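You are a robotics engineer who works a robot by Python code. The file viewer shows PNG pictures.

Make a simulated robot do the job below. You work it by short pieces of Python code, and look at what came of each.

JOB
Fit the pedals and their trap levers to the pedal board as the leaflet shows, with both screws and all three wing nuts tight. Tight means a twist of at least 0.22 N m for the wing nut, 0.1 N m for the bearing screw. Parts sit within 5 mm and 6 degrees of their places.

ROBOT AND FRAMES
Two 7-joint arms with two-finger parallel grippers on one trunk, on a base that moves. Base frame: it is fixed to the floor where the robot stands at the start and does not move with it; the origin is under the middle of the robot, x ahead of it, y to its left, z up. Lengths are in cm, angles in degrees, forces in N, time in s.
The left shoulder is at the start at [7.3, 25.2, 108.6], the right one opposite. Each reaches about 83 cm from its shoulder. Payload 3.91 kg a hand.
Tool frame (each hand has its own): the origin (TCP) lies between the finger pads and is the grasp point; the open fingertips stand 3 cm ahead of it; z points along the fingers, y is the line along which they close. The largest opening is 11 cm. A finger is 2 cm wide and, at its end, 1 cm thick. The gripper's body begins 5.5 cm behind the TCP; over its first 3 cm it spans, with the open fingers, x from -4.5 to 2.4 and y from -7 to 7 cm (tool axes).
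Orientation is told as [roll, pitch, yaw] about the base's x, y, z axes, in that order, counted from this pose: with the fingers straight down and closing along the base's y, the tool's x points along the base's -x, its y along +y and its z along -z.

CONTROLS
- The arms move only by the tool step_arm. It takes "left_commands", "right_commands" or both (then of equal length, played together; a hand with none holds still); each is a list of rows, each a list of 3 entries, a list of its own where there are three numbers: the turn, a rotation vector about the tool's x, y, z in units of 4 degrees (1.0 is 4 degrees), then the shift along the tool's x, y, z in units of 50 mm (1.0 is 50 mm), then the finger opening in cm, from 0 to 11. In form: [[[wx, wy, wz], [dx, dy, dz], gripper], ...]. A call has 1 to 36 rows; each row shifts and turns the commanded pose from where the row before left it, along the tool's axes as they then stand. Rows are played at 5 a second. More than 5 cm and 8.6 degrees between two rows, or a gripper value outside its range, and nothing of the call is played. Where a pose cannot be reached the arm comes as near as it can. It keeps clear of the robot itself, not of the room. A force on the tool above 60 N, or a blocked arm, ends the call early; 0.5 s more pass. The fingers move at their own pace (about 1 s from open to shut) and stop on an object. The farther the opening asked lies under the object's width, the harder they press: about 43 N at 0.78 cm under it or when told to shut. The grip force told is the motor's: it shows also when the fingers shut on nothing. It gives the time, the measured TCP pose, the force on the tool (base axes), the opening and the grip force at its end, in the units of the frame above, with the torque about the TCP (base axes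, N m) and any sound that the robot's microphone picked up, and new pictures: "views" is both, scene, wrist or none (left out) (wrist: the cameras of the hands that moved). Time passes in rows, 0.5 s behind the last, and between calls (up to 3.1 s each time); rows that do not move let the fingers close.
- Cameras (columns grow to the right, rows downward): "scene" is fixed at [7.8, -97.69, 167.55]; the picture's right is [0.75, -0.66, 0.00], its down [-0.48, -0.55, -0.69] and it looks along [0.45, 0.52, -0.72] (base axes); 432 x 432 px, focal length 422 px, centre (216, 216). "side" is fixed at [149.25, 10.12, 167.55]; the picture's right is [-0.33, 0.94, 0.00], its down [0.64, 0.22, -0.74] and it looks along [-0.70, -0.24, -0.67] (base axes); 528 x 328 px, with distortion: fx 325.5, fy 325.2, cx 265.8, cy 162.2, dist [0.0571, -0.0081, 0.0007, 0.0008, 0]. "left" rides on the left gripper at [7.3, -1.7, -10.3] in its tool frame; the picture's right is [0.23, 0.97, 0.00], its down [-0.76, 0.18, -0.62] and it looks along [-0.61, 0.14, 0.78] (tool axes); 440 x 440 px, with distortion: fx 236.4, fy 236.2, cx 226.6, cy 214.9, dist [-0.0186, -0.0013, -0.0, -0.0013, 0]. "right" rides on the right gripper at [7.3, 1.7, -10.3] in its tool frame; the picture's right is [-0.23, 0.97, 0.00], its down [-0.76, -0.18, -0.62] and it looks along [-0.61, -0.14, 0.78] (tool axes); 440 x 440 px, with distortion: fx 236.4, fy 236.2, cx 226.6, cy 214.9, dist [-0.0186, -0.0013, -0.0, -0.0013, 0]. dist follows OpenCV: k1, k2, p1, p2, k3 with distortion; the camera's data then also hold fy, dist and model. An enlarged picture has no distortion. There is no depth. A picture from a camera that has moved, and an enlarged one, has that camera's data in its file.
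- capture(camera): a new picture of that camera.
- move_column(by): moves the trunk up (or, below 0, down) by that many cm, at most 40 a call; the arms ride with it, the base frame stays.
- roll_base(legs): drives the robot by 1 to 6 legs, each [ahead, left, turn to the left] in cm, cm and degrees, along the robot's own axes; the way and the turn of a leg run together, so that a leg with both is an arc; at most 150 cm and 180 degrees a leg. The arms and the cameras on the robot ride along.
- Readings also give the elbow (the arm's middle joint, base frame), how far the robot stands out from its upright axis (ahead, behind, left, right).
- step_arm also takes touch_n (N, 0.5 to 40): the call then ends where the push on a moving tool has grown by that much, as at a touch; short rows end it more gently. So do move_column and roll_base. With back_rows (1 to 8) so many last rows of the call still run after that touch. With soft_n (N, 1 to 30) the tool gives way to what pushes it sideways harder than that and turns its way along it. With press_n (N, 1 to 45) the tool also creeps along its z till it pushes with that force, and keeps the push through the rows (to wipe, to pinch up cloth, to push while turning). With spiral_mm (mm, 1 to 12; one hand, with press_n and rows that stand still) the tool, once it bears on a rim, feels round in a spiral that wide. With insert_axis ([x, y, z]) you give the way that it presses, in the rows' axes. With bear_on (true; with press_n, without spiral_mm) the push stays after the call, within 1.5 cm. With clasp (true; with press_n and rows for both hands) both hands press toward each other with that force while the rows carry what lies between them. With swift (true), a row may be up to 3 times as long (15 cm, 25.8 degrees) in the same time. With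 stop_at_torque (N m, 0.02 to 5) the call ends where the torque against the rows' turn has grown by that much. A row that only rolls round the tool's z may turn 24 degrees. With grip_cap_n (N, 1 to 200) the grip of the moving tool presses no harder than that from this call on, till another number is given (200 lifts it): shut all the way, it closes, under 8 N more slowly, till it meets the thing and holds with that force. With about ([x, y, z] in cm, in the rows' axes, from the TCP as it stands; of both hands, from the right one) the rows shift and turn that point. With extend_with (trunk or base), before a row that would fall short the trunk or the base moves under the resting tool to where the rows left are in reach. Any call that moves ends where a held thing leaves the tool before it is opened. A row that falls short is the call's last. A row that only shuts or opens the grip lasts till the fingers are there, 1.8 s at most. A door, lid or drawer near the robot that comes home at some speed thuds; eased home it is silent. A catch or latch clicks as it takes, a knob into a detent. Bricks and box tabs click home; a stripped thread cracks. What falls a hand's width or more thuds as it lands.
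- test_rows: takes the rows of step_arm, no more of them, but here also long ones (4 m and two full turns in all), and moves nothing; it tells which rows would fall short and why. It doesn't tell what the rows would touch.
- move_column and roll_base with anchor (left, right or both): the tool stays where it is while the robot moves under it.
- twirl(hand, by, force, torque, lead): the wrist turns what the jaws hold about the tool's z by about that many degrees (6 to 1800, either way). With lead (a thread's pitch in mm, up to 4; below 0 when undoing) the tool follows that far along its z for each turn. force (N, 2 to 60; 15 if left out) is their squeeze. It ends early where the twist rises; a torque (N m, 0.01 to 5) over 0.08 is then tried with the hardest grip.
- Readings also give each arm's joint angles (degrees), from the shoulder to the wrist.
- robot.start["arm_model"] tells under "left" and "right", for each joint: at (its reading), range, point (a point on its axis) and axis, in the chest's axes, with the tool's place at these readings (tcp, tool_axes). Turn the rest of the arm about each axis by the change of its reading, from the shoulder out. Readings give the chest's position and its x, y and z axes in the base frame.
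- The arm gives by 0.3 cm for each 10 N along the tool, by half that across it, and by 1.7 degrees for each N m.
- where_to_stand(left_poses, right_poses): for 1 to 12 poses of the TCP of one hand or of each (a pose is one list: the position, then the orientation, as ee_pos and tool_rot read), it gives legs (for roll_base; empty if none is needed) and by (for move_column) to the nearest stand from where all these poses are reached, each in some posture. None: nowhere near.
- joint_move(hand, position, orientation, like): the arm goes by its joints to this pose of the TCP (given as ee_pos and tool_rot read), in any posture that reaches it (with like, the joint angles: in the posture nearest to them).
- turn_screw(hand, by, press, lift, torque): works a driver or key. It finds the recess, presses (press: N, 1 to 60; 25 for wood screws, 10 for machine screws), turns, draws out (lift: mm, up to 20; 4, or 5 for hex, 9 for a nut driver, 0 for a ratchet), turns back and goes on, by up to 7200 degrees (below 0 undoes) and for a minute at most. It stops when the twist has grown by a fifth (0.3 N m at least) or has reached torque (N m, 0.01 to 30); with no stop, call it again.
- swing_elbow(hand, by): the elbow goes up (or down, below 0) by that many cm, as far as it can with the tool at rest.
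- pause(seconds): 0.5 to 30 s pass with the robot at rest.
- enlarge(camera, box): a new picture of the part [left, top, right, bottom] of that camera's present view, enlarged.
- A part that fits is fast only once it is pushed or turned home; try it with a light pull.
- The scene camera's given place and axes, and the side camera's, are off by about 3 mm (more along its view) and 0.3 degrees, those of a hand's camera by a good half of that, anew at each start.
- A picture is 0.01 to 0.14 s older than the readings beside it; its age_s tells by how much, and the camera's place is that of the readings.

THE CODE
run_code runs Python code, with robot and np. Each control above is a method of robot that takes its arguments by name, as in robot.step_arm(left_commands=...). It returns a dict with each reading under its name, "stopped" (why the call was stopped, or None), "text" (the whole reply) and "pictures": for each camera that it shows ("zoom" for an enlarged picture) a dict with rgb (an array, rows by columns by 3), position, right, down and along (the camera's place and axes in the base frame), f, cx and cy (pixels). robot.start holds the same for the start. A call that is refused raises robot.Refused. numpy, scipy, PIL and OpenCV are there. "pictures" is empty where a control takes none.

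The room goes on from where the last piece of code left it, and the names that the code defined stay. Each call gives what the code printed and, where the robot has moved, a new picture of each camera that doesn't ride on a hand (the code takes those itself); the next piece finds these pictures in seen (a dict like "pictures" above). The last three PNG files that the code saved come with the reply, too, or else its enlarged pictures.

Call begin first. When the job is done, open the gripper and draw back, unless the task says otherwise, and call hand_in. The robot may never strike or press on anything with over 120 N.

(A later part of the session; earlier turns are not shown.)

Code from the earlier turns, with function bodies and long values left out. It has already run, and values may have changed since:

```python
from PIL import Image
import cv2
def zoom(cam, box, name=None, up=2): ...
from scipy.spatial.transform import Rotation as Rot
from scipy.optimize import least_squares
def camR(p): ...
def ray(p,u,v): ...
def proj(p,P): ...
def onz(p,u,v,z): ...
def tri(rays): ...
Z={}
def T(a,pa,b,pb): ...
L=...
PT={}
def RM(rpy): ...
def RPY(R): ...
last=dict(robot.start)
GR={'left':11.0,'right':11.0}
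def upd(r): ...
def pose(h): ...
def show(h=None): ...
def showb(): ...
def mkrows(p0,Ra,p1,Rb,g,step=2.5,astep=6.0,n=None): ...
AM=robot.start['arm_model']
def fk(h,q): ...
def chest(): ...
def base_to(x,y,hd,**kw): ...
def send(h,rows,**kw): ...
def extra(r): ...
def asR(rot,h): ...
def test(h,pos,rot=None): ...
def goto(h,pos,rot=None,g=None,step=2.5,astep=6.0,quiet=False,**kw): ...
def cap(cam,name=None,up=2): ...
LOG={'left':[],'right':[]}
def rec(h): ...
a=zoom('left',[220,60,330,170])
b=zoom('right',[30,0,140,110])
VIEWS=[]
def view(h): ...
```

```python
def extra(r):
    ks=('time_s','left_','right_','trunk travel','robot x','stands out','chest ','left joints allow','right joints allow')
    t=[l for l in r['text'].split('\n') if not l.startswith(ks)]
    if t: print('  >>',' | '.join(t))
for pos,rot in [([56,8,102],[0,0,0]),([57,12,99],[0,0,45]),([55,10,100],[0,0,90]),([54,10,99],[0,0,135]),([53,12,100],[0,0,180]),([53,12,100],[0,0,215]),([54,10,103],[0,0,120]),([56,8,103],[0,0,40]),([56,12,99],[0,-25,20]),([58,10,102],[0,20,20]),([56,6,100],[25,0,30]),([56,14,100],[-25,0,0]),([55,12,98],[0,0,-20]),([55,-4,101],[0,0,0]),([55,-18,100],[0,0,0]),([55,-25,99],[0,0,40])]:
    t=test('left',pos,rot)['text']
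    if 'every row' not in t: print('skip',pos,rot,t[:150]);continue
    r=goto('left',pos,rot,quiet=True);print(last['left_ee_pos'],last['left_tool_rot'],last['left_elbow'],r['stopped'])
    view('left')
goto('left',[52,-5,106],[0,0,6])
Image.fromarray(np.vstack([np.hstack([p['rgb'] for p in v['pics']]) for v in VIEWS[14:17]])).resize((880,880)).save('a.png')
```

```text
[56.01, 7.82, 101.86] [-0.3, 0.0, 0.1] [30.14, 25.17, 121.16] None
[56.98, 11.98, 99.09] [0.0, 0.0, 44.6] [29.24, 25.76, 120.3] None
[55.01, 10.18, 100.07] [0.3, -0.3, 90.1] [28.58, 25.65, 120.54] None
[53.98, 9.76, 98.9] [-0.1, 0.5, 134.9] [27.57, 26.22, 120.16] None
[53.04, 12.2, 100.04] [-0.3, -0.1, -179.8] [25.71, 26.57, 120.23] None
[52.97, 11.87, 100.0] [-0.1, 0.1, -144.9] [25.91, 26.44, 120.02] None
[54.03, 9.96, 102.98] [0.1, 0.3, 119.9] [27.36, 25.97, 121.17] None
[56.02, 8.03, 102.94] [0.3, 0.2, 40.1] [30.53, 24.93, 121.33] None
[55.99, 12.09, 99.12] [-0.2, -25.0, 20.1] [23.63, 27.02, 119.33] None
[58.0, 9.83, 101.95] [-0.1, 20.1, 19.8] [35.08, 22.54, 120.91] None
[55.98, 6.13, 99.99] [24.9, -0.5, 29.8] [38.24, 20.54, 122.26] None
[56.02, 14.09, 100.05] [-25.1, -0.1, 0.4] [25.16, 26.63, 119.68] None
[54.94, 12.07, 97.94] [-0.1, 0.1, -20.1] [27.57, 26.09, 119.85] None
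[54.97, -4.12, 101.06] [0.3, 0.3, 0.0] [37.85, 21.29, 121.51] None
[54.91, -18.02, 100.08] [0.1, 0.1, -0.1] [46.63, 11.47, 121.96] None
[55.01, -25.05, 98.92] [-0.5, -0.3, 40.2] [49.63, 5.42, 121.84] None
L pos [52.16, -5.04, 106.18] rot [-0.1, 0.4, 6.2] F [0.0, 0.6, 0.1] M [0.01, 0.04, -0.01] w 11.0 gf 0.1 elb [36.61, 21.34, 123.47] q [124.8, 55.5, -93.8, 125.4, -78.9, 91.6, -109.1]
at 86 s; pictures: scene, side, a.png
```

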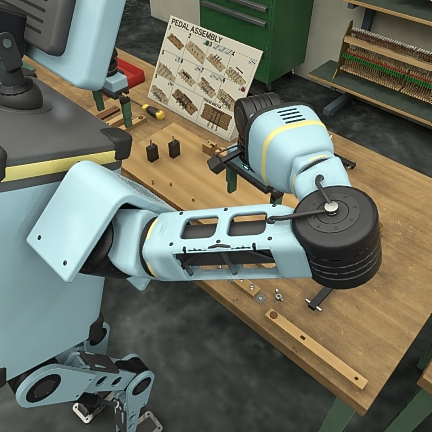

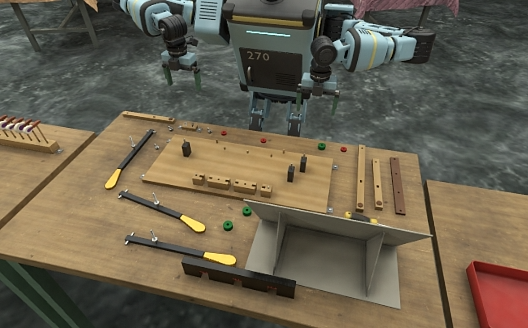

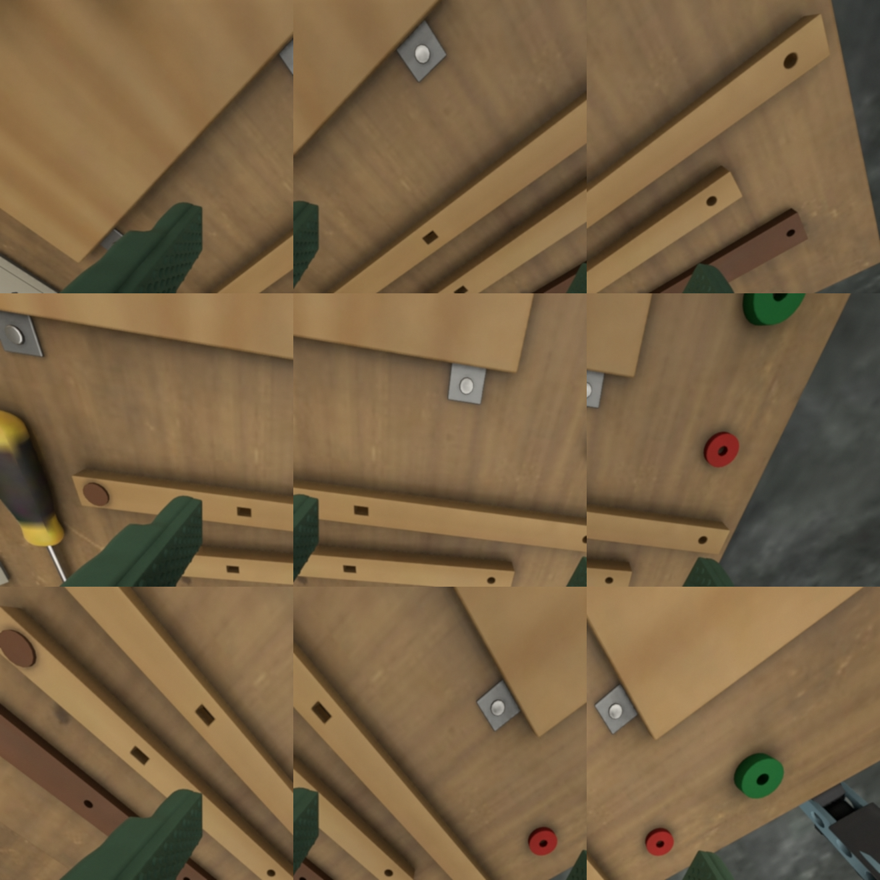

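```python
import pickle, time
from scipy import ndimage as ndi
def pinproj(p,P):
    q=(np.asarray(P,float)-p['position'])@camR(p)
    return np.stack([p['f']*q[...,0]/q[...,2]+p['cx'],p['f']*q[...,1]/q[...,2]+p['cy']],-1),q[...,2]
def ortho(p,c,half,res,img=None,yaw=0):
    n=int(round(half/res));s=np.arange(-n,n+1)*res
    X,Y=np.meshgrid(s,s,indexing='ij');a=np.radians(yaw)
    P=np.stack([c[0]+X*np.cos(a)-Y*np.sin(a),c[1]+X*np.sin(a)+Y*np.cos(a),np.full_like(X,c[2])],-1)
    uv,d=pinproj(p,P);img=p['rgb'] if img is None else img
    H,W=img.shape[:2];ok=(d>0)&(uv[...,0]>1)&(uv[...,0]<W-1)&(uv[...,1]>1)&(uv[...,1]<H-1)
    return cv2.remap(img,(uv[...,0]-.5).astype(np.float32),(uv[...,1]-.5).astype(np.float32),cv2.INTER_LINEAR),ok
PICS=[]
for i,v in enumerate(VIEWS):
    for p in v['pics']: PICS.append((i,p))
for k in ['s1','s2','s3','s4','s5']: PICS.append(('scene',Z[k]))
for k in ['d1','d2','d3']: PICS.append(('side',Z[k]))
def hp(p):
    if 'hp' not in p:
        g=np.log(p['rgb'].astype(np.float32).mean(2)+5);p['hp']=g
        r=p['rgb'].astype(np.float32)+1;p['wood']=((r[...,0]/r[...,2]>1.25)&(r[...,0]/r[...,1]<1.5)&(r[...,0]/r[...,1]>1.1)).astype(np.float32)
    return p['hp']
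OBS=[];PTS=[]
res=0.05
t0=time.time()
for x in np.arange(42,84,2.5):
  for y in np.arange(-85,32,2.5):
    c=np.array([x,y,81.75])
    d=c[:2]-PT['pegM'][:2];a=d@[.995,.101];b=d@[-.101,.995]
    if -6.5<a<24.5 and abs(b)<35.5: continue
    if x<39.5-.105*y+2: continue
    cand=[]
    for j,(vi,p) in enumerate(PICS):
        if isinstance(vi,str): continue
        uv,dd=pinproj(p,c)
        if dd<=0 or not(25<uv[0]<415 and 25<uv[1]<415): continue
        g=hp(p);o,ok=ortho(p,c,2.2,res,g)
        if not ok.all(): continue
        w,_=ortho(p,c,1.7,0.1,p['wood'])
        if w.mean()<0.995: continue
        o=cv2.GaussianBlur(o,(0,0),1.5)-cv2.GaussianBlur(o,(0,0),7)
        cand.append((j,vi,o,dd/p['f']))
    if len(set(k[1] for k in cand))<3: continue
    cand.sort(key=lambda k:k[3]);ref=cand[0];m=14
    tpl=ref[2][m:-m,m:-m];ob=[(ref[0],pinproj(PICS[ref[0]][1],c)[0])];used={ref[1]}
    for j,vi,o,_ in cand[1:]:
        if vi in used: continue
        S=cv2.matchTemplate(o,tpl,cv2.TM_CCOEFF_NORMED);i0,j0=np.unravel_index(S.argmax(),S.shape)
        if S.max()<0.8 or min(i0,j0)<1 or max(i0,j0)>2*m-1: continue
        Hs=np.array([[S[i0+1,j0]+S[i0-1,j0]-2*S[i0,j0],(S[i0+1,j0+1]+S[i0-1,j0-1]-S[i0+1,j0-1]-S[i0-1,j0+1])/4],[0,S[i0,j0+1]+S[i0,j0-1]-2*S[i0,j0]]]);Hs[1,0]=Hs[0,1]
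        if np.linalg.eigvalsh(-Hs).min()<0.012: continue
        s=-np.linalg.solve(Hs,[(S[i0+1,j0]-S[i0-1,j0])/2,(S[i0,j0+1]-S[i0,j0-1])/2])
        cc=c+np.array([i0-m+s[0],j0-m+s[1],0])*res
        ob.append((j,pinproj(PICS[j][1],cc)[0]));used.add(vi)
    if len(ob)>=3:
        for j,uv in ob: OBS.append((len(PTS),j,uv))
        PTS.append(c)
print(len(PTS),len(OBS),time.time()-t0)
def blob(p,c,kind,half=1.6,res=0.02):
    o,ok=ortho(p,c,half,res);o=o.astype(np.float32);n=o.shape[0]//2
    if kind in('red','green'):
        k=0 if kind=='red' else 1
        m=(o[...,0]>1.9*o[...,1]) if k==0 else (o[...,1]>1.35*o[...,0])&(o[...,1]>1.3*o[...,2])
        m=ndi.binary_fill_holes(ndi.binary_closing(m,iterations=3));lo,hi=((3,8) if k==0 else (6,13))
    else:
        g=cv2.GaussianBlur(o.mean(2),(0,0),1.5);w=int(0.7/res)
        cen=g[n-w:n+w,n-w:n+w];mn=np.percentile(cen,3);bg=np.percentile(cen,70)
        if bg-mn<8: return None
        m=g<(mn+bg)/2;lo,hi=(0.15,0.95)
    lab,N=ndi.label(m);best=None
    for l in range(1,N+1):
        mm=lab==l;A=mm.sum()*res*res
        if not lo<A<hi or mm[0].any() or mm[-1].any() or mm[:,0].any() or mm[:,-1].any() or not ok[ndi.binary_dilation(mm,iterations=4)].all(): continue
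        ij=(np.array(ndi.center_of_mass(mm))-n)*res
        if np.hypot(*ij)<0.9 and (best is None or np.hypot(*ij)<np.hypot(*best[0])): best=(ij,A)
    if best is None: return None
    return c+np.array([*best[0],0]),best[1]
LM={}
for nm,kind,dz in [(k,'dark',0) for k in ['lev1hole','lev1slot','lev2hole','lev2slot','lev3hole','lev3slot','capH1','capH2','capH4','holeL','holeR']]+[(k,'red',-0.4) for k in ['r1','r2','r3']]+[(k,'green',-0.8) for k in ['g1','g2','g3']]:
    c=PT[nm]+[0,0,dz];ob=[];used=set();out=[]
    for j,(vi,p) in enumerate(PICS):
        uv,dd=pinproj(p,c);H,W=p['rgb'].shape[:2]
        if vi in used or dd<=0 or not(10<uv[0]<W-10 and 10<uv[1]<H-10): continue
        b=blob(p,c,kind,half=1.6 if kind=='dark' else 3.2)
        if b: ob.append((j,pinproj(p,b[0])[0]));used.add(vi);out.append(round(b[1],2))
    print(nm,len(ob),out)
    if len(ob)>=2:
        LM[nm]=len(PTS)
        for j,uv in ob: OBS.append((len(PTS),j,uv))
        PTS.append(c)
```

```text
73 449 9.436795949935913
lev1hole 9 [np.float64(0.48), np.float64(0.43), np.float64(0.44), np.float64(0.42), np.float64(0.47), np.float64(0.47), np.float64(0.46), np.float64(0.42), np.float64(0.39)]
lev1slot 11 [np.float64(0.8), np.float64(0.85), np.float64(0.82), np.float64(0.85), np.float64(0.84), np.float64(0.81), np.float64(0.81), np.float64(0.8), np.float64(0.8), np.float64(0.76), np.float64(0.76)]
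lev2hole 14 [np.float64(0.45), np.float64(0.44), np.float64(0.41), np.float64(0.44), np.float64(0.46), np.float64(0.42), np.float64(0.43), np.float64(0.45), np.float64(0.44), np.float64(0.42), np.float64(0.45), np.float64(0.45), np.float64(0.44), np.float64(0.4)]
lev2slot 3 [np.float64(0.79), np.float64(0.75), np.float64(0.74)]
lev3hole 4 [np.float64(0.46), np.float64(0.43), np.float64(0.44), np.float64(0.4)]
lev3slot 6 [np.float64(0.84), np.float64(0.85), np.float64(0.82), np.float64(0.84), np.float64(0.8), np.float64(0.7)]
capH1 6 [np.float64(0.36), np.float64(0.34), np.float64(0.38), np.float64(0.42), np.float64(0.32), np.float64(0.31)]
capH2 3 [np.float64(0.34), np.float64(0.31), np.float64(0.3)]
capH4 2 [np.float64(0.31), np.float64(0.32)]
holeL 2 [np.float64(0.3), np.float64(0.3)]
holeR 3 [np.float64(0.32), np.float64(0.31), np.float64(0.28)]
r1 9 [np.float64(5.42), np.float64(5.56), np.float64(5.62), np.float64(5.61), np.float64(5.38), np.float64(5.12), np.float64(5.24), np.float64(6.49), np.float64(6.45)]
r2 4 [np.float64(4.98), np.float64(5.01), np.float64(6.07), np.float64(6.4)]
r3 6 [np.float64(6.22), np.float64(5.18), np.float64(5.55), np.float64(4.87), np.float64(4.81), np.float64(6.53)]
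g1 4 [np.float64(9.85), np.float64(9.31), np.float64(11.84), np.float64(11.96)]
g2 2 [np.float64(12.19), np.float64(10.3)]
g3 2 [np.float64(12.41), np.float64(9.98)]
at 86 s; pictures: none, as the robot has not moved
```

```python
from scipy.sparse import lil_matrix
# nominal mounts from the data
MN={}
for h in ['left','right']:
    es=[e for e in VIEWS if e['h']==h]+LOG[h]
    MN[h]=(np.mean([e['R'].T@(e['cp']-e['p']) for e in es],0),Rot.from_matrix([e['R'].T@e['cR'] for e in es]).mean().as_matrix())
    print(h,MN[h][0],np.std([e['R'].T@(e['cp']-e['p']) for e in es],0),np.std([Rot.from_matrix(MN[h][1].T@e['R'].T@e['cR']).as_rotvec(degrees=True) for e in es],0))
def fuse(h,p,R,cp,cR):
    Rc=cR@MN[h][1].T
    Rf=Rc@Rot.from_rotvec(0.12*Rot.from_matrix(Rc.T@R).as_rotvec()).as_matrix()
    return (p+cp-Rf@MN[h][0])/2,Rf
for v in VIEWS: v['pf'],v['Rf']=fuse(v['h'],v['p'],v['R'],v['cp'],v['cR'])
# add manual fixed-camera points for table-wide consistency
OBS2=list(OBS);PTS2=list(PTS)
pidx={k:[j for j,(vi,p) in enumerate(PICS) if p is Z[k]][0] for k in ['s1','s2','s3','s4','s5','d1','d2','d3']}
for n,a,pa,b,pb in L:
    if n in LM or n=='guideTL': continue
    LM[n]=len(PTS2);OBS2+= [(len(PTS2),pidx[a],np.array(pa)/2),(len(PTS2),pidx[b],np.array(pb)/2)];PTS2.append(PT[n])
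NV=len(VIEWS);NP=len(PTS2)
oi=np.array([o[0] for o in OBS2]);oj=np.array([o[1] for o in OBS2]);ouv=np.array([o[2] for o in OBS2])
vid=np.array([({'scene':NV,'side':NV+1}[vi] if isinstance(vi,str) else vi) for vi,p in PICS])[oj]
of=np.array([p['f'] for _,p in PICS])[oj];oc=np.array([[p['cx'],p['cy']] for _,p in PICS])[oj]
def rv(x): return Rot.from_rotvec(x,degrees=True).as_matrix()
def cams(x):
    Cp=[];CR=[]
    for i,v in enumerate(VIEWS):
        m=x[0:6] if v['h']=='left' else x[6:12];e=x[24+6*i:30+6*i]
        R=v['Rf']@rv(e[3:]);Cp.append(v['pf']+e[:3]+R@(MN[v['h']][0]+m[:3]));CR.append(R@rv(m[3:])@MN[v['h']][1])
    for k,m in [('s1',x[12:18]),('d1',x[18:24])]:
        Cp.append(Z[k]['position']+m[:3]);CR.append(rv(m[3:])@camR(Z[k]))
    return np.array(Cp),np.array(CR)
NC=24+6*NV
sig=np.concatenate([[.2]*3,[.25]*3]*2+[[.4]*3,[.35]*3]*2+[[.05]*3,[.05]*3]*NV)
ntab=73
def reproj(x):
    Cp,CR=cams(x);P=x[NC:].reshape(-1,3)
    q=np.einsum('ni,nij->nj',P[oi]-Cp[vid],CR[vid]);return of[:,None]*q[:,:2]/q[:,2:]+oc-ouv
wts=np.ones(len(oi))
def fun(x):
    P=x[NC:].reshape(-1,3);zt=P[:ntab,2]
    return np.concatenate([(reproj(x)/0.5*wts[:,None]).ravel(),x[:NC]/sig])
x=np.concatenate([np.zeros(NC),np.ravel(PTS2)])
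def jac(x):
    f0=fun(x);J=np.zeros((len(f0),len(x)))
    for k in range(NC):
        y=x.copy();y[k]+=1e-4;J[:,k]=(fun(y)-f0)/1e-4
    for a in range(3):
        y=x.copy();y[NC+a::3]+=1e-4;d=(fun(y)-f0)/1e-4
        for b in range(2): J[2*np.arange(len(oi))+b,NC+3*oi+a]=d[b:2*len(oi):2]
    return f0,J
for it in range(10):
    f0,J=jac(x);Hh=J.T@J+1e-6*np.eye(len(x));x=x-np.linalg.solve(Hh,J.T@f0)
    e=np.linalg.norm(reproj(x),axis=1);wts=1/np.sqrt(1+(e/(2.0 if it<3 else 0.8))**2)
sd=np.sqrt(np.diag(np.linalg.inv(Hh)))
print('median err',np.median(e),np.percentile(e,90))
np.set_printoptions(precision=3)
for i,n in enumerate(['left','right','scene','side']): print(n,x[6*i:6*i+6],'+-',sd[6*i:6*i+6])
print('view resid',x[24:NC].reshape(-1,6).std(0))
np.set_printoptions(precision=2)
P=x[NC:].reshape(-1,3);tp=P[:ntab];k=abs(tp[:,2]-np.median(tp[:,2]))<0.3
print('table',np.linalg.lstsq(np.c_[np.ones(k.sum()),tp[k,0]-60,tp[k,1]+30],tp[k,2],rcond=None)[0]*[1,100,100],tp[k,2].std(),k.sum())
for n in LM: print(n,P[LM[n]],end='; ')
XB=x.copy()
```

```text
left [  7.18  -1.71 -10.25] [0.1  0.08 0.08] [0.08 0.08 0.07]
right [  7.19   1.75 -10.3 ] [0.07 0.08 0.07] [0.07 0.09 0.07]
median err 0.11364856847535607 0.327552800988121
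left [-0.347 -0.064  0.275 -0.02   0.021 -0.03 ] +- [0.034 0.028 0.061 0.045 0.06  0.056]
right [-0.002 -0.09   0.128 -0.226  0.114 -0.079] +- [0.041 0.038 0.066 0.063 0.069 0.073]
scene [ 0.051  0.029  0.013  0.349  0.07  -0.222] +- [0.202 0.135 0.183 0.076 0.117 0.047]
side [ 0.074 -0.004 -0.148  0.054 -0.007 -0.088] +- [0.192 0.166 0.223 0.07  0.123 0.055]
view resid [0.034 0.037 0.032 0.011 0.015 0.026]
table [81.99  0.05  0.09] 0.04142018708003421 69
lev1hole [42.24 13.66 83.79]; lev1slot [61.15 15.51 83.77]; lev2hole [48.89 19.56 83.79]; lev2slot [61.76 21.3  83.8 ]; lev3hole [ 51.87 -89.72  83.66]; lev3slot [ 50.62 -76.76  83.66]; capH1 [43.95 26.2  83.03]; capH2 [52.14 27.18 83.04]; capH4 [69.75 29.35 83.02]; holeL [ 78.77 -21.77  86.95]; holeR [ 79.71 -31.23  86.94]; r1 [43.79  6.85 82.47]; r2 [ 48.99 -25.64  82.41]; r3 [ 49.69 -43.35  82.4 ]; g1 [45.32 -1.84 82.89]; g2 [ 86.52 -18.16  82.83]; g3 [ 93.9  -21.73  82.82]; pegL [ 58.97 -18.9   84.75]; pegM [ 59.85 -28.38  84.81]; pegR [ 60.79 -37.78  84.71]; dowL [ 55.46 -14.91  85.54]; dowR [ 58.11 -42.32  85.39]; postLf [62.18 -5.58 91.49]; postLb [68.47 -8.47 91.5 ]; postR [ 68.47 -50.1   91.42]; capPinL [ 78.01 -13.5   87.68]; capPinR [ 80.47 -39.41  87.64]; cornerFR [ 58.58 -61.62  83.65]; cornerBR [ 85.74 -58.95  83.55]; cornerFL [52.25  3.9  83.73]; cornerBL [79.44  6.61 83.74]; w1 [ 50.89 -49.3   82.81]; w2 [ 67.59 -64.64  82.92]; w3 [ 54.98 -65.83  82.88]; sc1 [ 51.04 -57.22  84.84]; sc2 [ 51.35 -60.44  84.86]; rodA [ 72.28 -71.52  89.84]; rodB [ 94.56 -46.61  89.9 ]; rodC [106.92 -39.21  89.84]; lev1btn [72.51 16.61 84.03]; lev2btn [69.61 22.32 84.1 ]; lev3btn [ 49.88 -68.87  83.98]; drvhole [78.26 13.67 85.2 ];
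at 86 s; pictures: none, as the robot has not moved
```

```python
kk=np.where(abs(tp[:,2]-np.median(tp[:,2]))<0.12)[0]
def solve_level(x):
    global wts
    for it in range(6):
        f0,J=jac(x);P=x[NC:].reshape(-1,3)
        Jz=np.zeros((len(kk)+2,len(x)));fz=np.zeros(len(kk)+2)
        for a,i in enumerate(kk):
            Jz[a,NC+3*kk+2]=-1/len(kk)/0.03;Jz[a,NC+3*i+2]+=1/0.03
        fz[:len(kk)]=(P[kk,2]-P[kk,2].mean())/0.03
        for a,(m,n) in enumerate([('lev1hole','lev3hole'),('lev1slot','lev3slot')]):
            Jz[len(kk)+a,NC+3*LM[m]+2]=50;Jz[len(kk)+a,NC+3*LM[n]+2]=-50;fz[len(kk)+a]=50*(P[LM[m],2]-P[LM[n],2])
        J=np.vstack([J,Jz]);f0=np.r_[f0,fz]
        x=x-np.linalg.solve(J.T@J+1e-6*np.eye(len(x)),J.T@f0)
        e=np.linalg.norm(reproj(x),axis=1);wts=1/np.sqrt(1+(e/0.8)**2)
    return x,e
x,e=solve_level(XB.copy());print(np.median(e))
for i,n in enumerate(['left','right','scene','side']): print(n,np.round(x[6*i:6*i+6],3).tolist())
P=x[NC:].reshape(-1,3);ZT=P[kk,2].mean();print('table',ZT)
W={n:P[LM[n]].copy() for n in LM}
for n in LM: print(n,W[n],end='; ')
MT={h:(MN[h][0]+m[:3],rv(m[3:])@MN[h][1]) for h,m in [('left',x[0:6]),('right',x[6:12])]}
FX={'scene':(Z['s1']['position']+x[12:15],rv(x[15:18])@camR(Z['s1'])),'side':(Z['d1']['position']+x[18:21],rv(x[21:24])@camR(Z['d1']))}
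def setcam(z,cp,cR):
    z=dict(z);z['position']=np.array(cp);z['right'],z['down'],z['along']=cR.T;return z
def czoom(cam,box):
    z=robot.enlarge(camera=cam,box=[float(b) for b in box])['pictures']['zoom']
    if cam in FX: return setcam(z,*FX[cam])
    p,R=pose(cam);pf,Rf=fuse(cam,p,R,np.array(z['position']),camR(z))
    z=setcam(z,pf+Rf@MT[cam][0],Rf@MT[cam][1]);z['tp']=pf;z['tR']=Rf;z['h']=cam;return z
def rawcam(cam):
    if cam in FX: return setcam(robot.start['pictures'][cam],*FX[cam])
    p,R=pose(cam);return setcam(robot.start['pictures'][cam],p+R@MT[cam][0],R@MT[cam][1])
def look(cam,Pw,size):
    c=rawcam(cam);uv=proj(c,Pw);d=(np.array(Pw)-c['position'])@c['along'];H,Wd=c['rgb'].shape[:2]
    s=max(size*c['f']/d,Wd/6);sx=s;sy=s*H/Wd
    u0=np.clip(uv[0]-sx/2,0,Wd-sx);v0=np.clip(uv[1]-sy/2,0,H-sy)
    return czoom(cam,[u0,v0,u0+sx,v0+sy])
def tool2w(z,t): return z['tp']+np.asarray(t,float)@z['tR'].T
def draw(z,marks=(),lines=(),up=2):
    im=cv2.resize(z['rgb'],None,fx=up,fy=up,interpolation=cv2.INTER_CUBIC).copy()
    for Pm in marks:
        u,v=pinproj(z,Pm)[0]*up-.5
        if abs(u)<5000 and abs(v)<5000: cv2.drawMarker(im,(int(round(u)),int(round(v))),(0,255,255),cv2.MARKER_CROSS,9,1)
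    for ln in lines:
        uv=pinproj(z,np.array(ln))[0]*up-.5
        cv2.polylines(im,[np.round(np.clip(uv,-1e4,1e4)*16).astype(np.int32)],False,(255,0,255),1,cv2.LINE_AA,4)
    return im
def circ(c,r,R=np.eye(3)):
    t=np.linspace(0,2*np.pi,40);return np.array(c)+np.c_[r*np.cos(t),r*np.sin(t),0*t]@R.T
def save(name,*ims):
    H=max(i.shape[0] for i in ims)
    Image.fromarray(np.hstack([np.pad(i,((0,H-i.shape[0]),(0,0),(0,0))) for i in ims])).save(name)
rows=[[[0,0,0],[0,0,0],1.0]]*6
upd(robot.step_arm(left_commands=rows,right_commands=rows));GR['left']=GR['right']=1.0;show()
ims=[]
for h in ['left','right']:
    p,R=pose(h);z=look(h,p+R@[0,0,1.5],6);w=last[h+'_grip_width']/2
    ln=[tool2w(z,[[-1,s*w,-1],[-1,s*w,3],[1,s*w,3],[1,s*w,-1]]) for s in(1,-1)]
    ims.append(draw(z,[z['tp']],ln,1.5))
save('a.png',*ims)
```

```text
0.117657025016329
left [-0.345, -0.059, 0.307, -0.01, 0.017, -0.033]
right [-0.007, -0.09, 0.083, -0.223, 0.133, -0.087]
scene [0.052, 0.121, 0.025, 0.304, 0.046, -0.21]
side [0.032, 0.088, -0.169, -0.004, -0.021, -0.086]
table 81.9823862894179
lev1hole [42.24 13.66 83.75]; lev1slot [61.15 15.51 83.73]; lev2hole [48.89 19.56 83.75]; lev2slot [61.76 21.3  83.77]; lev3hole [ 51.88 -89.69  83.74]; lev3slot [ 50.63 -76.74  83.73]; capH1 [43.94 26.21 82.98]; capH2 [52.14 27.19 83.  ]; capH4 [69.74 29.35 82.98]; holeL [ 78.76 -21.75  86.96]; holeR [ 79.7  -31.22  86.96]; r1 [43.79  6.85 82.44]; r2 [ 48.99 -25.64  82.42]; r3 [ 49.68 -43.35  82.43]; g1 [45.32 -1.84 82.87]; g2 [ 86.52 -18.15  82.85]; g3 [ 93.89 -21.72  82.84]; pegL [ 58.97 -18.89  84.75]; pegM [ 59.85 -28.37  84.82]; pegR [ 60.79 -37.77  84.73]; dowL [ 55.46 -14.9   85.54]; dowR [ 58.11 -42.3   85.42]; postLf [62.17 -5.56 91.48]; postLb [68.47 -8.45 91.49]; postR [ 68.47 -50.08  91.46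]; capPinL [ 78.   -13.49  87.69]; capPinR [ 80.46 -39.39  87.67]; cornerFR [ 58.59 -61.6   83.7 ]; cornerBR [ 85.73 -58.93  83.6 ]; cornerFL [52.25  3.9  83.71]; cornerBL [79.43  6.62 83.72]; w1 [ 50.9  -49.29  82.84]; w2 [ 67.59 -64.62  82.97]; w3 [ 54.99 -65.81  82.93]; sc1 [ 51.05 -57.21  84.88]; sc2 [ 51.36 -60.42  84.9 ]; rodA [ 72.27 -71.49  89.9 ]; rodB [ 94.54 -46.58  89.94]; rodC [106.91 -39.18  89.88]; lev1btn [72.5  16.61 84.  ]; lev2btn [69.6  22.33 84.07]; lev3btn [ 49.89 -68.85  84.04]; drvhole [78.25 13.68 85.18]; L pos [52.18, -5.02, 106.22] rot [-0.1, 0.4, 5.8] F [-1.0, 0.3, -0.3] M [0.03, 0.01, -0.01] w 0.9 gf 0.1 elb [36.61, 21.34, 123.47] q [124.7, 55.4, -93.6, 125.4, -78.9, 91.8, -109.4]
R pos [54.74, -55.03, 107.8] rot [0.1, 0.1, 0.1] F [0.0, 1.3, -0.6] M [-0.03, 0.01, 0.01] w 0.97 gf 0.2 elb [40.61, -82.32, 129.05] q [-30.7, 119.3, 61.8, 128.6, 107.7, -83.7, 67.3]
at 88 s; pictures: scene, side, a.png
```

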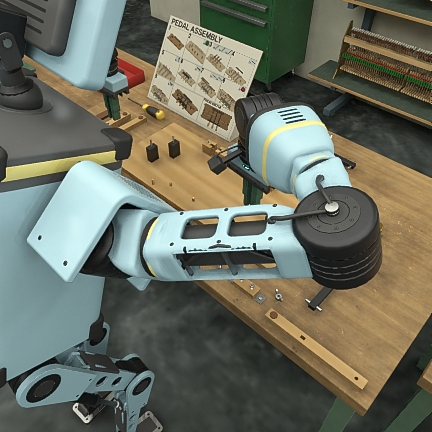

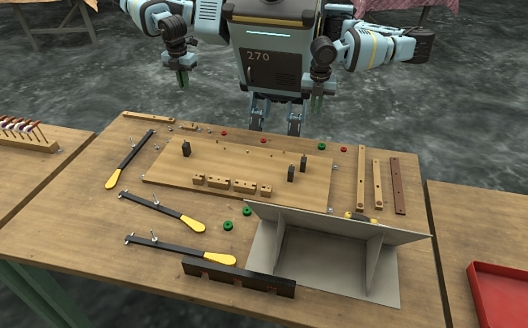

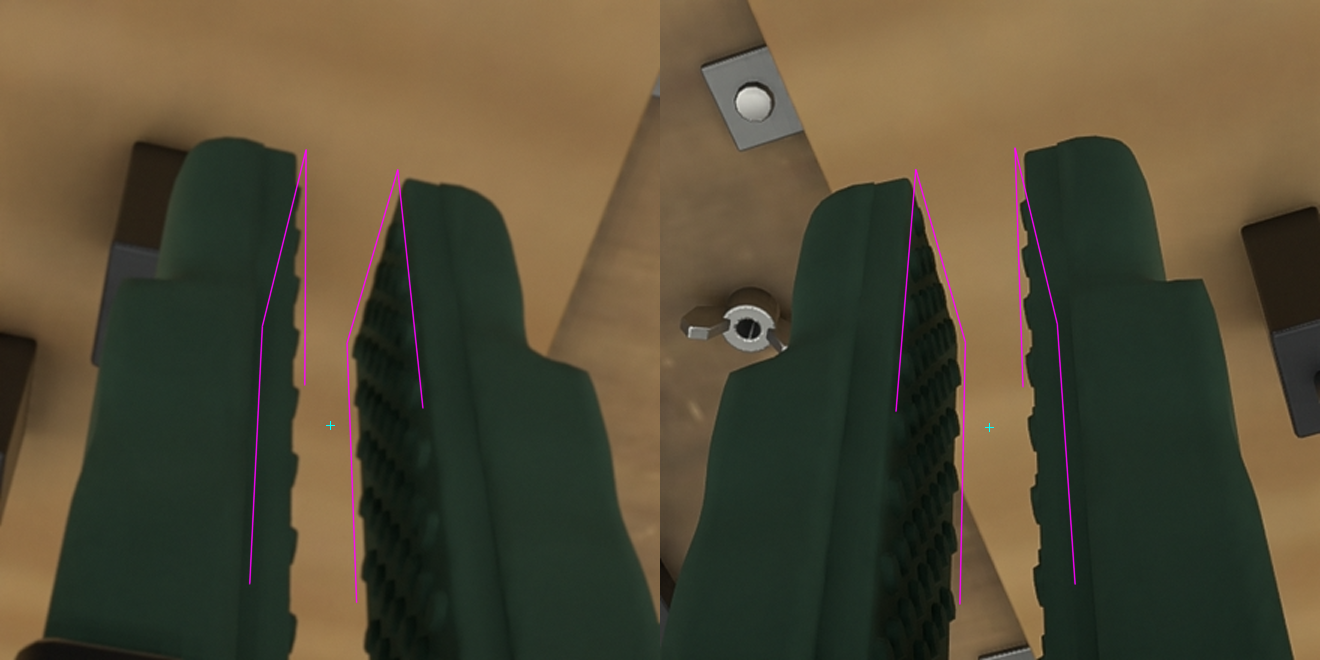

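```python
BY=5.6;BO=np.array([79.23,-26.485,0.])
def B(a,b,z=0):
    t=np.radians(BY);return BO+np.array([a*np.cos(t)-b*np.sin(t),a*np.sin(t)+b*np.cos(t),z])
def toB(P):
    t=np.radians(BY);d=np.array(P)-BO;return np.array([d[0]*np.cos(t)+d[1]*np.sin(t),-d[0]*np.sin(t)+d[1]*np.cos(t),d[2]])
def fpose(h):
    z=cap(h);p,R=pose(h);return fuse(h,p,R,np.array(z['position']),camR(z))
def goto(h,pos,rot=None,g=None,step=2.5,astep=6.0,quiet=False,fix=False,check=True,**kw):
    p0,Ra=fpose(h);Rb=Ra if rot is None else asR(rot,h);g=GR[h] if g is None else g
    rows=mkrows(p0,Ra,pos,Rb,g,step,astep)
    if check:
        t=test(h,pos,Rb)['text']
        if 'every row' not in t: raise RuntimeError('unreachable '+t)
    r=send(h,rows,**kw)
    if fix and not r['stopped']:
        p0,Ra=fpose(h)
        if np.linalg.norm(p0-pos)>0.12 or np.degrees(Rot.from_matrix(Ra.T@Rb).magnitude())>0.2: r=send(h,mkrows(p0,Ra,pos,Rb,g))
    if not quiet: show(h)
    extra(r)
    if r['stopped'] and not any(k in kw for k in('touch_n','stop_at_torque','press_n')): raise RuntimeError(r['stopped'])
    return r
def rel(h,d,g=None,step=2.5,dR=None,quiet=False,hold=0,**kw):
    p0,Ra=pose(h);g=GR[h] if g is None else g
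    Rb=Ra if dR is None else rv(np.array(dR,float))@Ra
    r=send(h,mkrows(p0,Ra,p0+np.array(d,float),Rb,g,step)+[[[0,0,0],[0,0,0],float(g)]]*hold,**kw)
    if not quiet: show(h)
    extra(r);return r
def grip(h,g,n=3,**kw):
    r=send(h,[[[0,0,0],[0,0,0],float(g)]]*n,**kw);show(h);extra(r);return r
def oview(z,c,half=1.5,px=300,yaw=None,rs=(),gain=True):
    yaw=BY if yaw is None else yaw
    res=half/(px//2);o,ok=ortho(z,np.array(c,float),half,res,yaw=yaw);o=o[::-1,::-1].copy()  # up=+a, left=+b
    if gain:
        lo,hi=np.percentile(o,[0.5,99.5]);o=np.clip((o.astype(float)-lo*0.7)/(hi-lo*0.7+1)*255,0,255).astype(np.uint8)
    n=o.shape[0]//2
    for r in rs:
        for t in range(0,360,20): cv2.ellipse(o,(n*16,n*16),(int(r/res*16),)*2,0,t,t+7,(0,255,255),1,cv2.LINE_AA,4)
    cv2.drawMarker(o,(n,n),(0,255,255),cv2.MARKER_CROSS,7,1)
    k=int(half/0.5)
    for i in range(-k,k+1):
        q=int(round(n+i*0.5/res));l=10 if i%2==0 else 5
        cv2.line(o,(q,0),(q,l),(255,0,255),1);cv2.line(o,(0,q),(l,q),(255,0,255),1)
    return o
def olook(cam,c,half=1.5,**kw):
    z=look(cam,c,half*2.6);return oview(z,c,half,**kw),z
def grid(name,ims,nc=4):
    ims=list(ims);H=max(i.shape[0] for i in ims);Wd=max(i.shape[1] for i in ims)
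    ims=[np.pad(i,((0,H-i.shape[0]+2),(0,Wd-i.shape[1]+2),(0,0))) for i in ims]
    nc=min(nc,len(ims))
    while len(ims)%nc: ims.append(np.zeros_like(ims[0]))
    Image.fromarray(np.vstack([np.hstack(ims[i:i+nc]) for i in range(0,len(ims),nc)])).save(name)
F={'pegL':B(-19.5,9.5,84.78),'pegM':B(-19.5,0,84.78),'pegR':B(-19.5,-9.5,84.78),'dowL':B(-22.5,13.75,85.5),'dowR':B(-22.5,-13.75,85.5),
   'postLf':B(-15,22.5,91.48),'postLb':B(-9,19,91.48),'postR':B(-13,-22.5,91.48),'pinL':B(0,13,87.68),'pinR':B(0,-13,87.68),'holeL':B(0,4.75,86.98),'holeR':B(0,-4.75,86.98)}
goto('left',[52,3,106],[0,0,BY],g=8,quiet=True)
goto('right',[66,-39,100],[0,0,BY],g=9,fix=True)
ims=[olook('right',F[k],1.2,rs=[0.35])[0] for k in['pegR','dowR','pegM']]
goto('right',[66,-52,100],[0,0,BY],g=9,fix=True)
ims+=[olook('right',F['postR'],1.2,rs=[0.25])[0]]
goto('left',[63,-18,100],[0,0,BY],fix=True)
ims+=[olook('left',F[k],1.2,rs=[0.35])[0] for k in['pegL','dowL','pegM']]
goto('left',[68,-8,102],[0,0,BY],fix=True)
ims+=[olook('left',F[k],1.2,rs=[0.25])[0] for k in['postLf','postLb']]
grid('a.png',ims,3)
```

```text
Traceback (most recent call last):
  File "code19", line 56, in <module>
    goto('right',[66,-39,100],[0,0,BY],g=9,fix=True)
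    ~~~~^^^^^^^^^^^^^^^^^^^^^^^^^^^^^^^^^^^^^^^^^^^^
  File "code19", line 14, in goto
    if 'every row' not in t: raise RuntimeError('unreachable '+t)
                             ^^^^^^^^^^^^^^^^^^^^^^^^^^^^^^^^^^^^
RuntimeError: unreachable right hand would fall short: row 8 (row 8: joint 1, 2 at its end (1 is at the shoulder); short by 2.2 cm and 1.0 degrees; another posture of the arm reaches the last pose; with extend_with the robot looks for a place from which the rows are in reach)
at 89 s; pictures: scene, side
```

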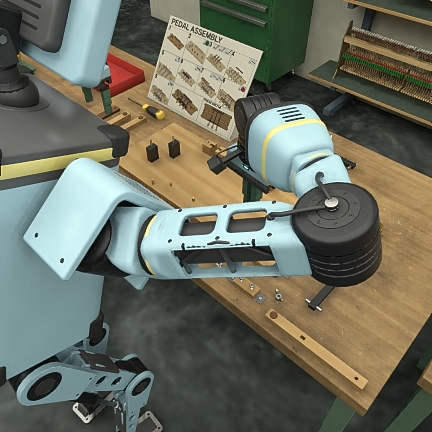

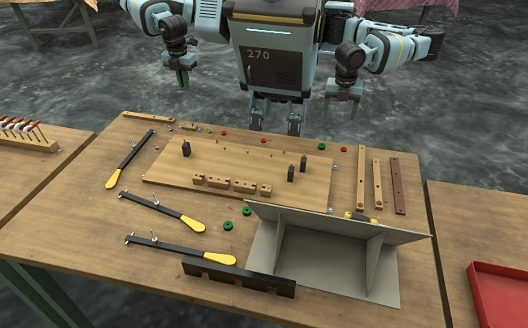

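```python
def ik(h,pos,R,q0,ch=None,wq=0.002):
    c,C=chest() if ch is None else ch;rg=np.array(AM[h]['range'])
    def f(q):
        p,Rr,_=fk(h,q)
        return np.r_[c+C@p-pos,Rot.from_matrix(R.T@C@Rr).as_rotvec(degrees=True)*0.5,wq*(q-q0)]
    s=least_squares(f,np.clip(q0,rg[:,0]+1,rg[:,1]-1),bounds=(rg[:,0],rg[:,1]))
    return s.x,np.linalg.norm(s.fun[:6]),np.array([c+C@p for p in fk(h,s.x)[2]])
rng=np.random.default_rng(0)
def fam(h,pos,rot,n=30,ch=None):
    rg=np.array(AM[h]['range']);out=[]
    for i in range(n):
        q,e,pts=ik(h,np.array(pos,float),asR(rot,h),rng.uniform(rg[:,0],rg[:,1]),ch,wq=1e-4)
        if e<0.05: out.append((np.min(np.minimum(q-rg[:,0],rg[:,1]-q)),q,pts[3]))
    out.sort(key=lambda t:-t[0]);return out
for m,q,el in fam('right',[62,-42,100],[0,0,5.6],40)[:16]: print(round(m),np.round(q),np.round(el))
```

```text
35 [ 122.   36. -106.  109.  -83.   79. -109.] [ 52. -71. 125.]
35 [ 127.   35. -111.  109.  -81.   75. -110.] [ 52. -70. 127.]
29 [114.  37. -95. 109.  92. -86.  71.] [ 52. -71. 121.]
19 [103.  37. -82. 109.  86. -96.  71.] [ 52. -71. 116.]
13 [  96.   36.  -73.  109.  -98.  102. -109.] [ 52. -71. 113.]
12 [  94.   35.  -71.  109.  -99.  103. -110.] [ 52. -70. 112.]
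3 [-63. 143.  81. 109.  93. -84.  71.] [ 52. -71. 122.]
0 [ -49.  147.   63.  109.  -78.   71. -111.] [ 52. -69. 129.]
0 [  82.   30.  -56.  109.   72. -115.   67.] [ 51. -68. 107.]
0 [-66. 143.  85. 109.  92. -86.  71.] [ 52. -71. 121.]
0 [ -49.  147.   63.  109.  -78.   71. -111.] [ 52. -69. 129.]
0 [-49. 147.  63. 109. 102. -71.  69.] [ 52. -69. 129.]
0 [  82.   30.  -56.  109.   72. -115.   67.] [ 51. -68. 107.]
0 [  82.   30.  -56.  109.   72. -115.   67.] [ 51. -68. 107.]
0 [  82.   30.  -56.  109.   72. -115.   67.] [ 51. -68. 107.]
0 [  82.   30.  -56.  109.   72. -115.   67.] [ 51. -68. 107.]
at 89 s; pictures: none, as the robot has not moved
```

```python
goto('right',[58,-55,120],[0,0,BY],g=9)
q,e,pts=ik('right',np.array([58,-55,120.]),RM([0,0,BY]),np.array([140,45,-100,120,100,-90,70.]));print(q,e,pts[3])
r=upd(robot.joint_move(hand='right',position=[58,-55,120],orientation=[0,0,BY],like=[float(a) for a in q]));show('right');extra(r)
```

```text
R pos [58.21, -55.15, 120.15] rot [-0.3, 0.0, 5.3] F [-0.6, 0.4, -0.4] M [-0.01, 0.02, -0.01] w 9.03 gf 0.1 elb [40.58, -79.75, 134.03] q [-23.7, 125.8, 69.0, 112.0, 120.0, -96.7, 54.2]
[ 144.38   55.98  -96.11  112.45  116.17 -102.92   57.9 ] 0.0002825453224485172 [ 42.36 -80.33 130.84]
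R pos [57.96, -54.92, 120.09] rot [-0.1, 0.1, 5.7] F [-0.7, 0.1, -0.2] M [0.03, 0.02, 0.0] w 9.03 gf 0.1 elb [42.74, -80.24, 130.36] q [142.4, 55.9, -93.1, 112.3, 115.7, -104.4, 58.5]
at 98 s; pictures: scene, side
```

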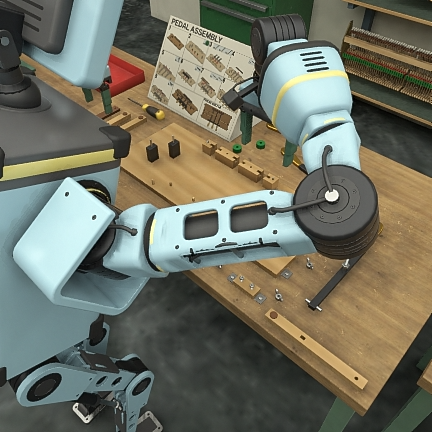

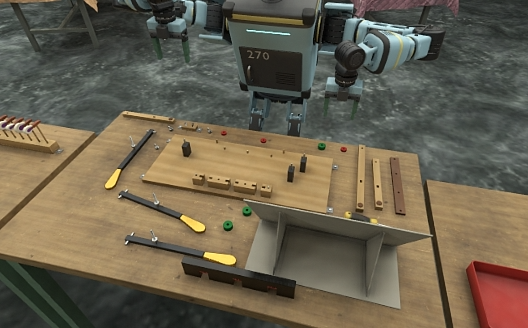

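```python
goto('right',[64,-37,99],[0,0,BY],g=9,fix=True)
ims=[olook('right',F[k],1.2,rs=[0.35])[0] for k in['pegR','dowR','pegM']]
goto('right',[70,-52,100],[0,0,BY],g=9,fix=True)
ims+=[olook('right',F['postR'],1.2,rs=[0.25])[0]]
goto('right',[60,-58,106],[0,0,BY],quiet=True)
goto('left',[63,-20,99],[0,0,BY],fix=True)
ims+=[olook('left',F[k],1.2,rs=[0.35])[0] for k in['pegL','dowL','pegM']]
goto('left',[69,-7,102],[0,0,BY],fix=True)
ims+=[olook('left',F[k],1.2,rs=[0.25])[0] for k in['postLf','postLb']]
grid('a.png',ims,3)
```

```text
R pos [64.06, -37.05, 98.92] rot [-0.1, 0.1, 5.7] F [-0.5, 0.5, 0.9] M [0.03, -0.01, 0.03] w 9.03 gf 0.0 elb [54.02, -65.59, 123.26] q [118.7, 26.6, -103.7, 99.5, 96.0, -79.1, 70.8]
R pos [70.06, -52.09, 99.98] rot [-0.3, -0.3, 5.2] F [0.2, 0.4, 0.2] M [-0.02, 0.01, 0.02] w 9.03 gf 0.1 elb [50.1, -74.97, 123.09] q [120.8, 44.2, -105.3, 95.0, 96.3, -81.5, 49.2]
L pos [63.06, -19.97, 98.85] rot [0.1, 0.1, 6.0] F [-0.7, 0.1, -0.1] M [-0.01, -0.01, 0.0] w 7.98 gf 0.0 elb [48.79, 7.05, 120.33] q [112.9, 23.2, -95.0, 96.3, -88.3, 85.9, -106.3]
L pos [68.88, -6.99, 101.88] rot [0.0, 0.1, 5.3] F [0.4, 0.3, 0.5] M [0.03, -0.01, -0.02] w 7.98 gf 0.0 elb [45.65, 13.26, 120.94] q [114.5, 34.6, -92.9, 85.7, -86.7, 89.7, -128.8]
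at 111 s; pictures: scene, side, a.png
```

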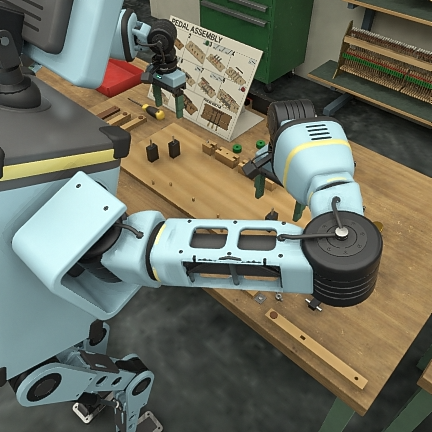

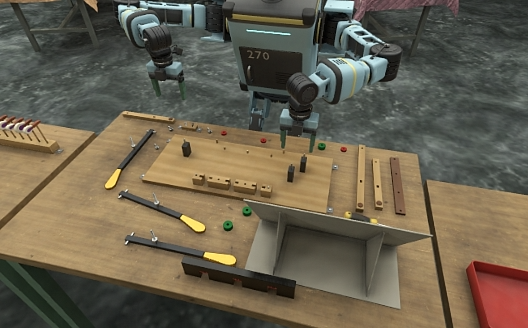

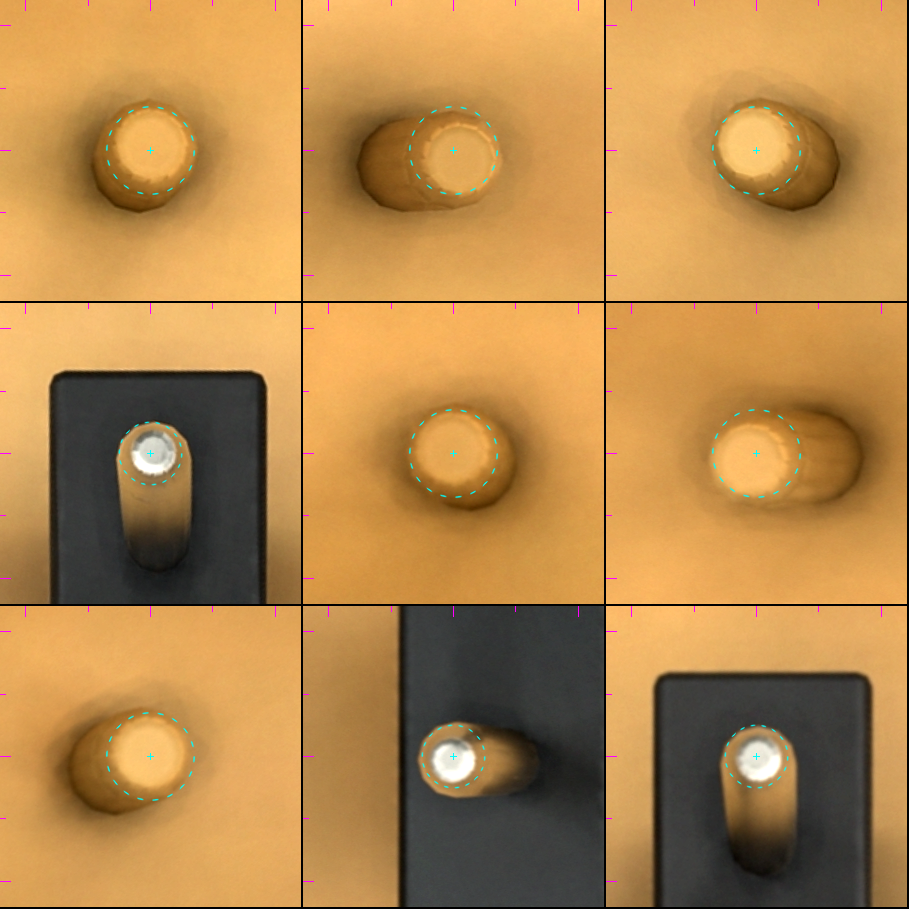

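```python
goto('left',[55,-2,102],[0,0,BY],g=5.5,quiet=True)
goto('left',[45.32,-1.84,93],[0,0,BY],g=5.5,fix=True)
o,z=olook('left',[45.32,-1.84,83.75],2.4,px=440,rs=[0.45,1.6])
b=blob(z,np.array([45.32,-1.84,82.87]),'green',3.2);print(b)
save('a.png',o,draw(z,[],[circ([45.32,-1.84,82],1.6),circ([45.32,-1.84,83.75],1.6)],1))
```

```text
L pos [45.4, -1.76, 92.98] rot [0.1, 0.1, 5.7] F [0.7, 0.4, 0.6] M [-0.01, 0.0, -0.03] w 5.48 gf 0.1 elb [30.93, 24.74, 117.26] q [105.9, 67.4, -100.7, 138.1, -102.6, 81.4, -107.5]
(array([45.35, -1.84, 82.87]), np.float64(8.502))
at 115 s; pictures: scene, side, a.png
```

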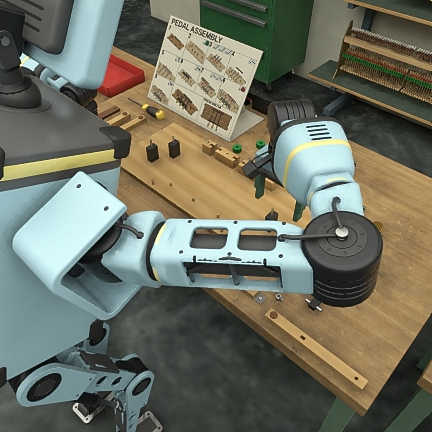

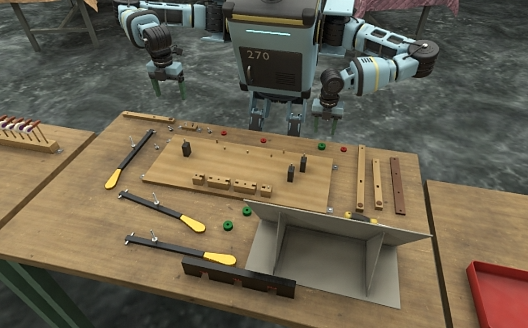

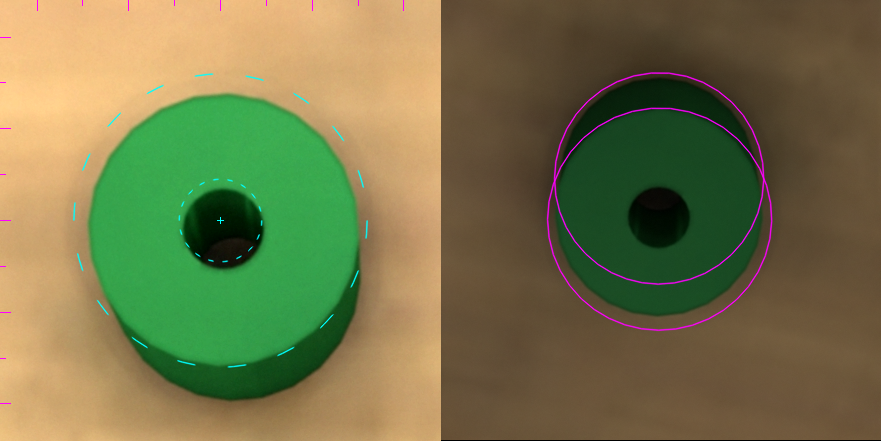

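```python
def darkhole(z,c,r,res=0.01,tol=0.45):
    """centre of a round dark hole of radius ~r on the level plane through c (edge fit)"""
    c=np.array(c,float);half=r+tol+0.3
    o,ok=ortho(z,c,half,res);g=cv2.GaussianBlur(o.astype(np.float32).max(2),(0,0),1.5);n=g.shape[0]//2
    gi,gj=np.gradient(g);th=np.linspace(0,2*np.pi,72,endpoint=False);best=(-1e9,)
    for rr in np.arange(r*0.85,r*1.16,0.02):
        k=int(rr/res)+2;Ki=np.zeros((2*k+1,2*k+1),np.float32);Kj=Ki.copy()
        for t in np.linspace(0,2*np.pi,200,endpoint=False):
            i,j=int(round(k+rr/res*np.cos(t))),int(round(k+rr/res*np.sin(t)));Ki[i,j]+=np.cos(t);Kj[i,j]+=np.sin(t)
        S=cv2.filter2D(gi,-1,Ki)+cv2.filter2D(gj,-1,Kj);w=int(tol/res);S=S[n-w:n+w+1,n-w:n+w+1]
        i,j=np.unravel_index(S.argmax(),S.shape)
        if S[i,j]>best[0]: best=(S[i,j],(i-w)*res,(j-w)*res,rr)
    return c+[best[1],best[2],0],round(best[3],2),round(float(best[0]/200),1)
def w2t(z,P): return (np.array(P)-z['tp'])@z['tR']
goto('left',[45.32,-1.84,85.35],[0,0,BY],g=5.5,step=1.5)
grip('left',0,n=6,grip_cap_n=15)
z=look('left',[45.32,-1.84,83.58],5);c,rr,sc=darkhole(z,[45.32,-1.84,83.58],0.45);tH=w2t(z,c);print(c,rr,sc,'in hand',tH)
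i1=draw(z,[c],[circ(c,rr)],1)
rel('left',[0,0,9])
z=look('left',tool2w(dict(tp=pose('left')[0],tR=pose('left')[1]),tH),5);c,rr,sc=darkhole(z,tool2w(z,tH),0.45);print(w2t(z,c),rr,sc)
save('a.png',i1,draw(z,[c],[circ(c,rr)],1))
```

```text
L pos [45.23, -1.76, 85.49] rot [0.1, 0.1, 5.7] F [0.4, 0.6, 1.7] M [0.01, 0.01, -0.01] w 5.48 gf 0.0 elb [31.55, 24.03, 114.55] q [96.8, 64.3, -106.8, 132.5, -114.8, 73.4, -106.6]
L pos [45.23, -1.77, 85.47] rot [0.1, 0.1, 5.7] F [0.0, 0.1, 0.2] M [0.02, -0.02, 0.0] w 2.82 gf 13.1 elb [31.55, 24.03, 114.55] q [96.7, 64.2, -106.8, 132.5, -114.8, 73.4, -106.6]
[45.32 -1.73 83.58] 0.44 5.7 in hand [-0.08  0.01  1.85]
L pos [45.05, -1.52, 94.52] rot [0.1, 0.0, 5.7] F [-0.2, 0.0, -0.1] M [-0.01, 0.0, -0.01] w 2.82 gf 13.1 elb [30.39, 25.27, 117.86] q [107.7, 68.1, -100.3, 139.0, -100.4, 82.5, -107.7]
[-0.08  0.01  1.85] 0.44 5.0
at 121 s; pictures: scene, side, a.png
```

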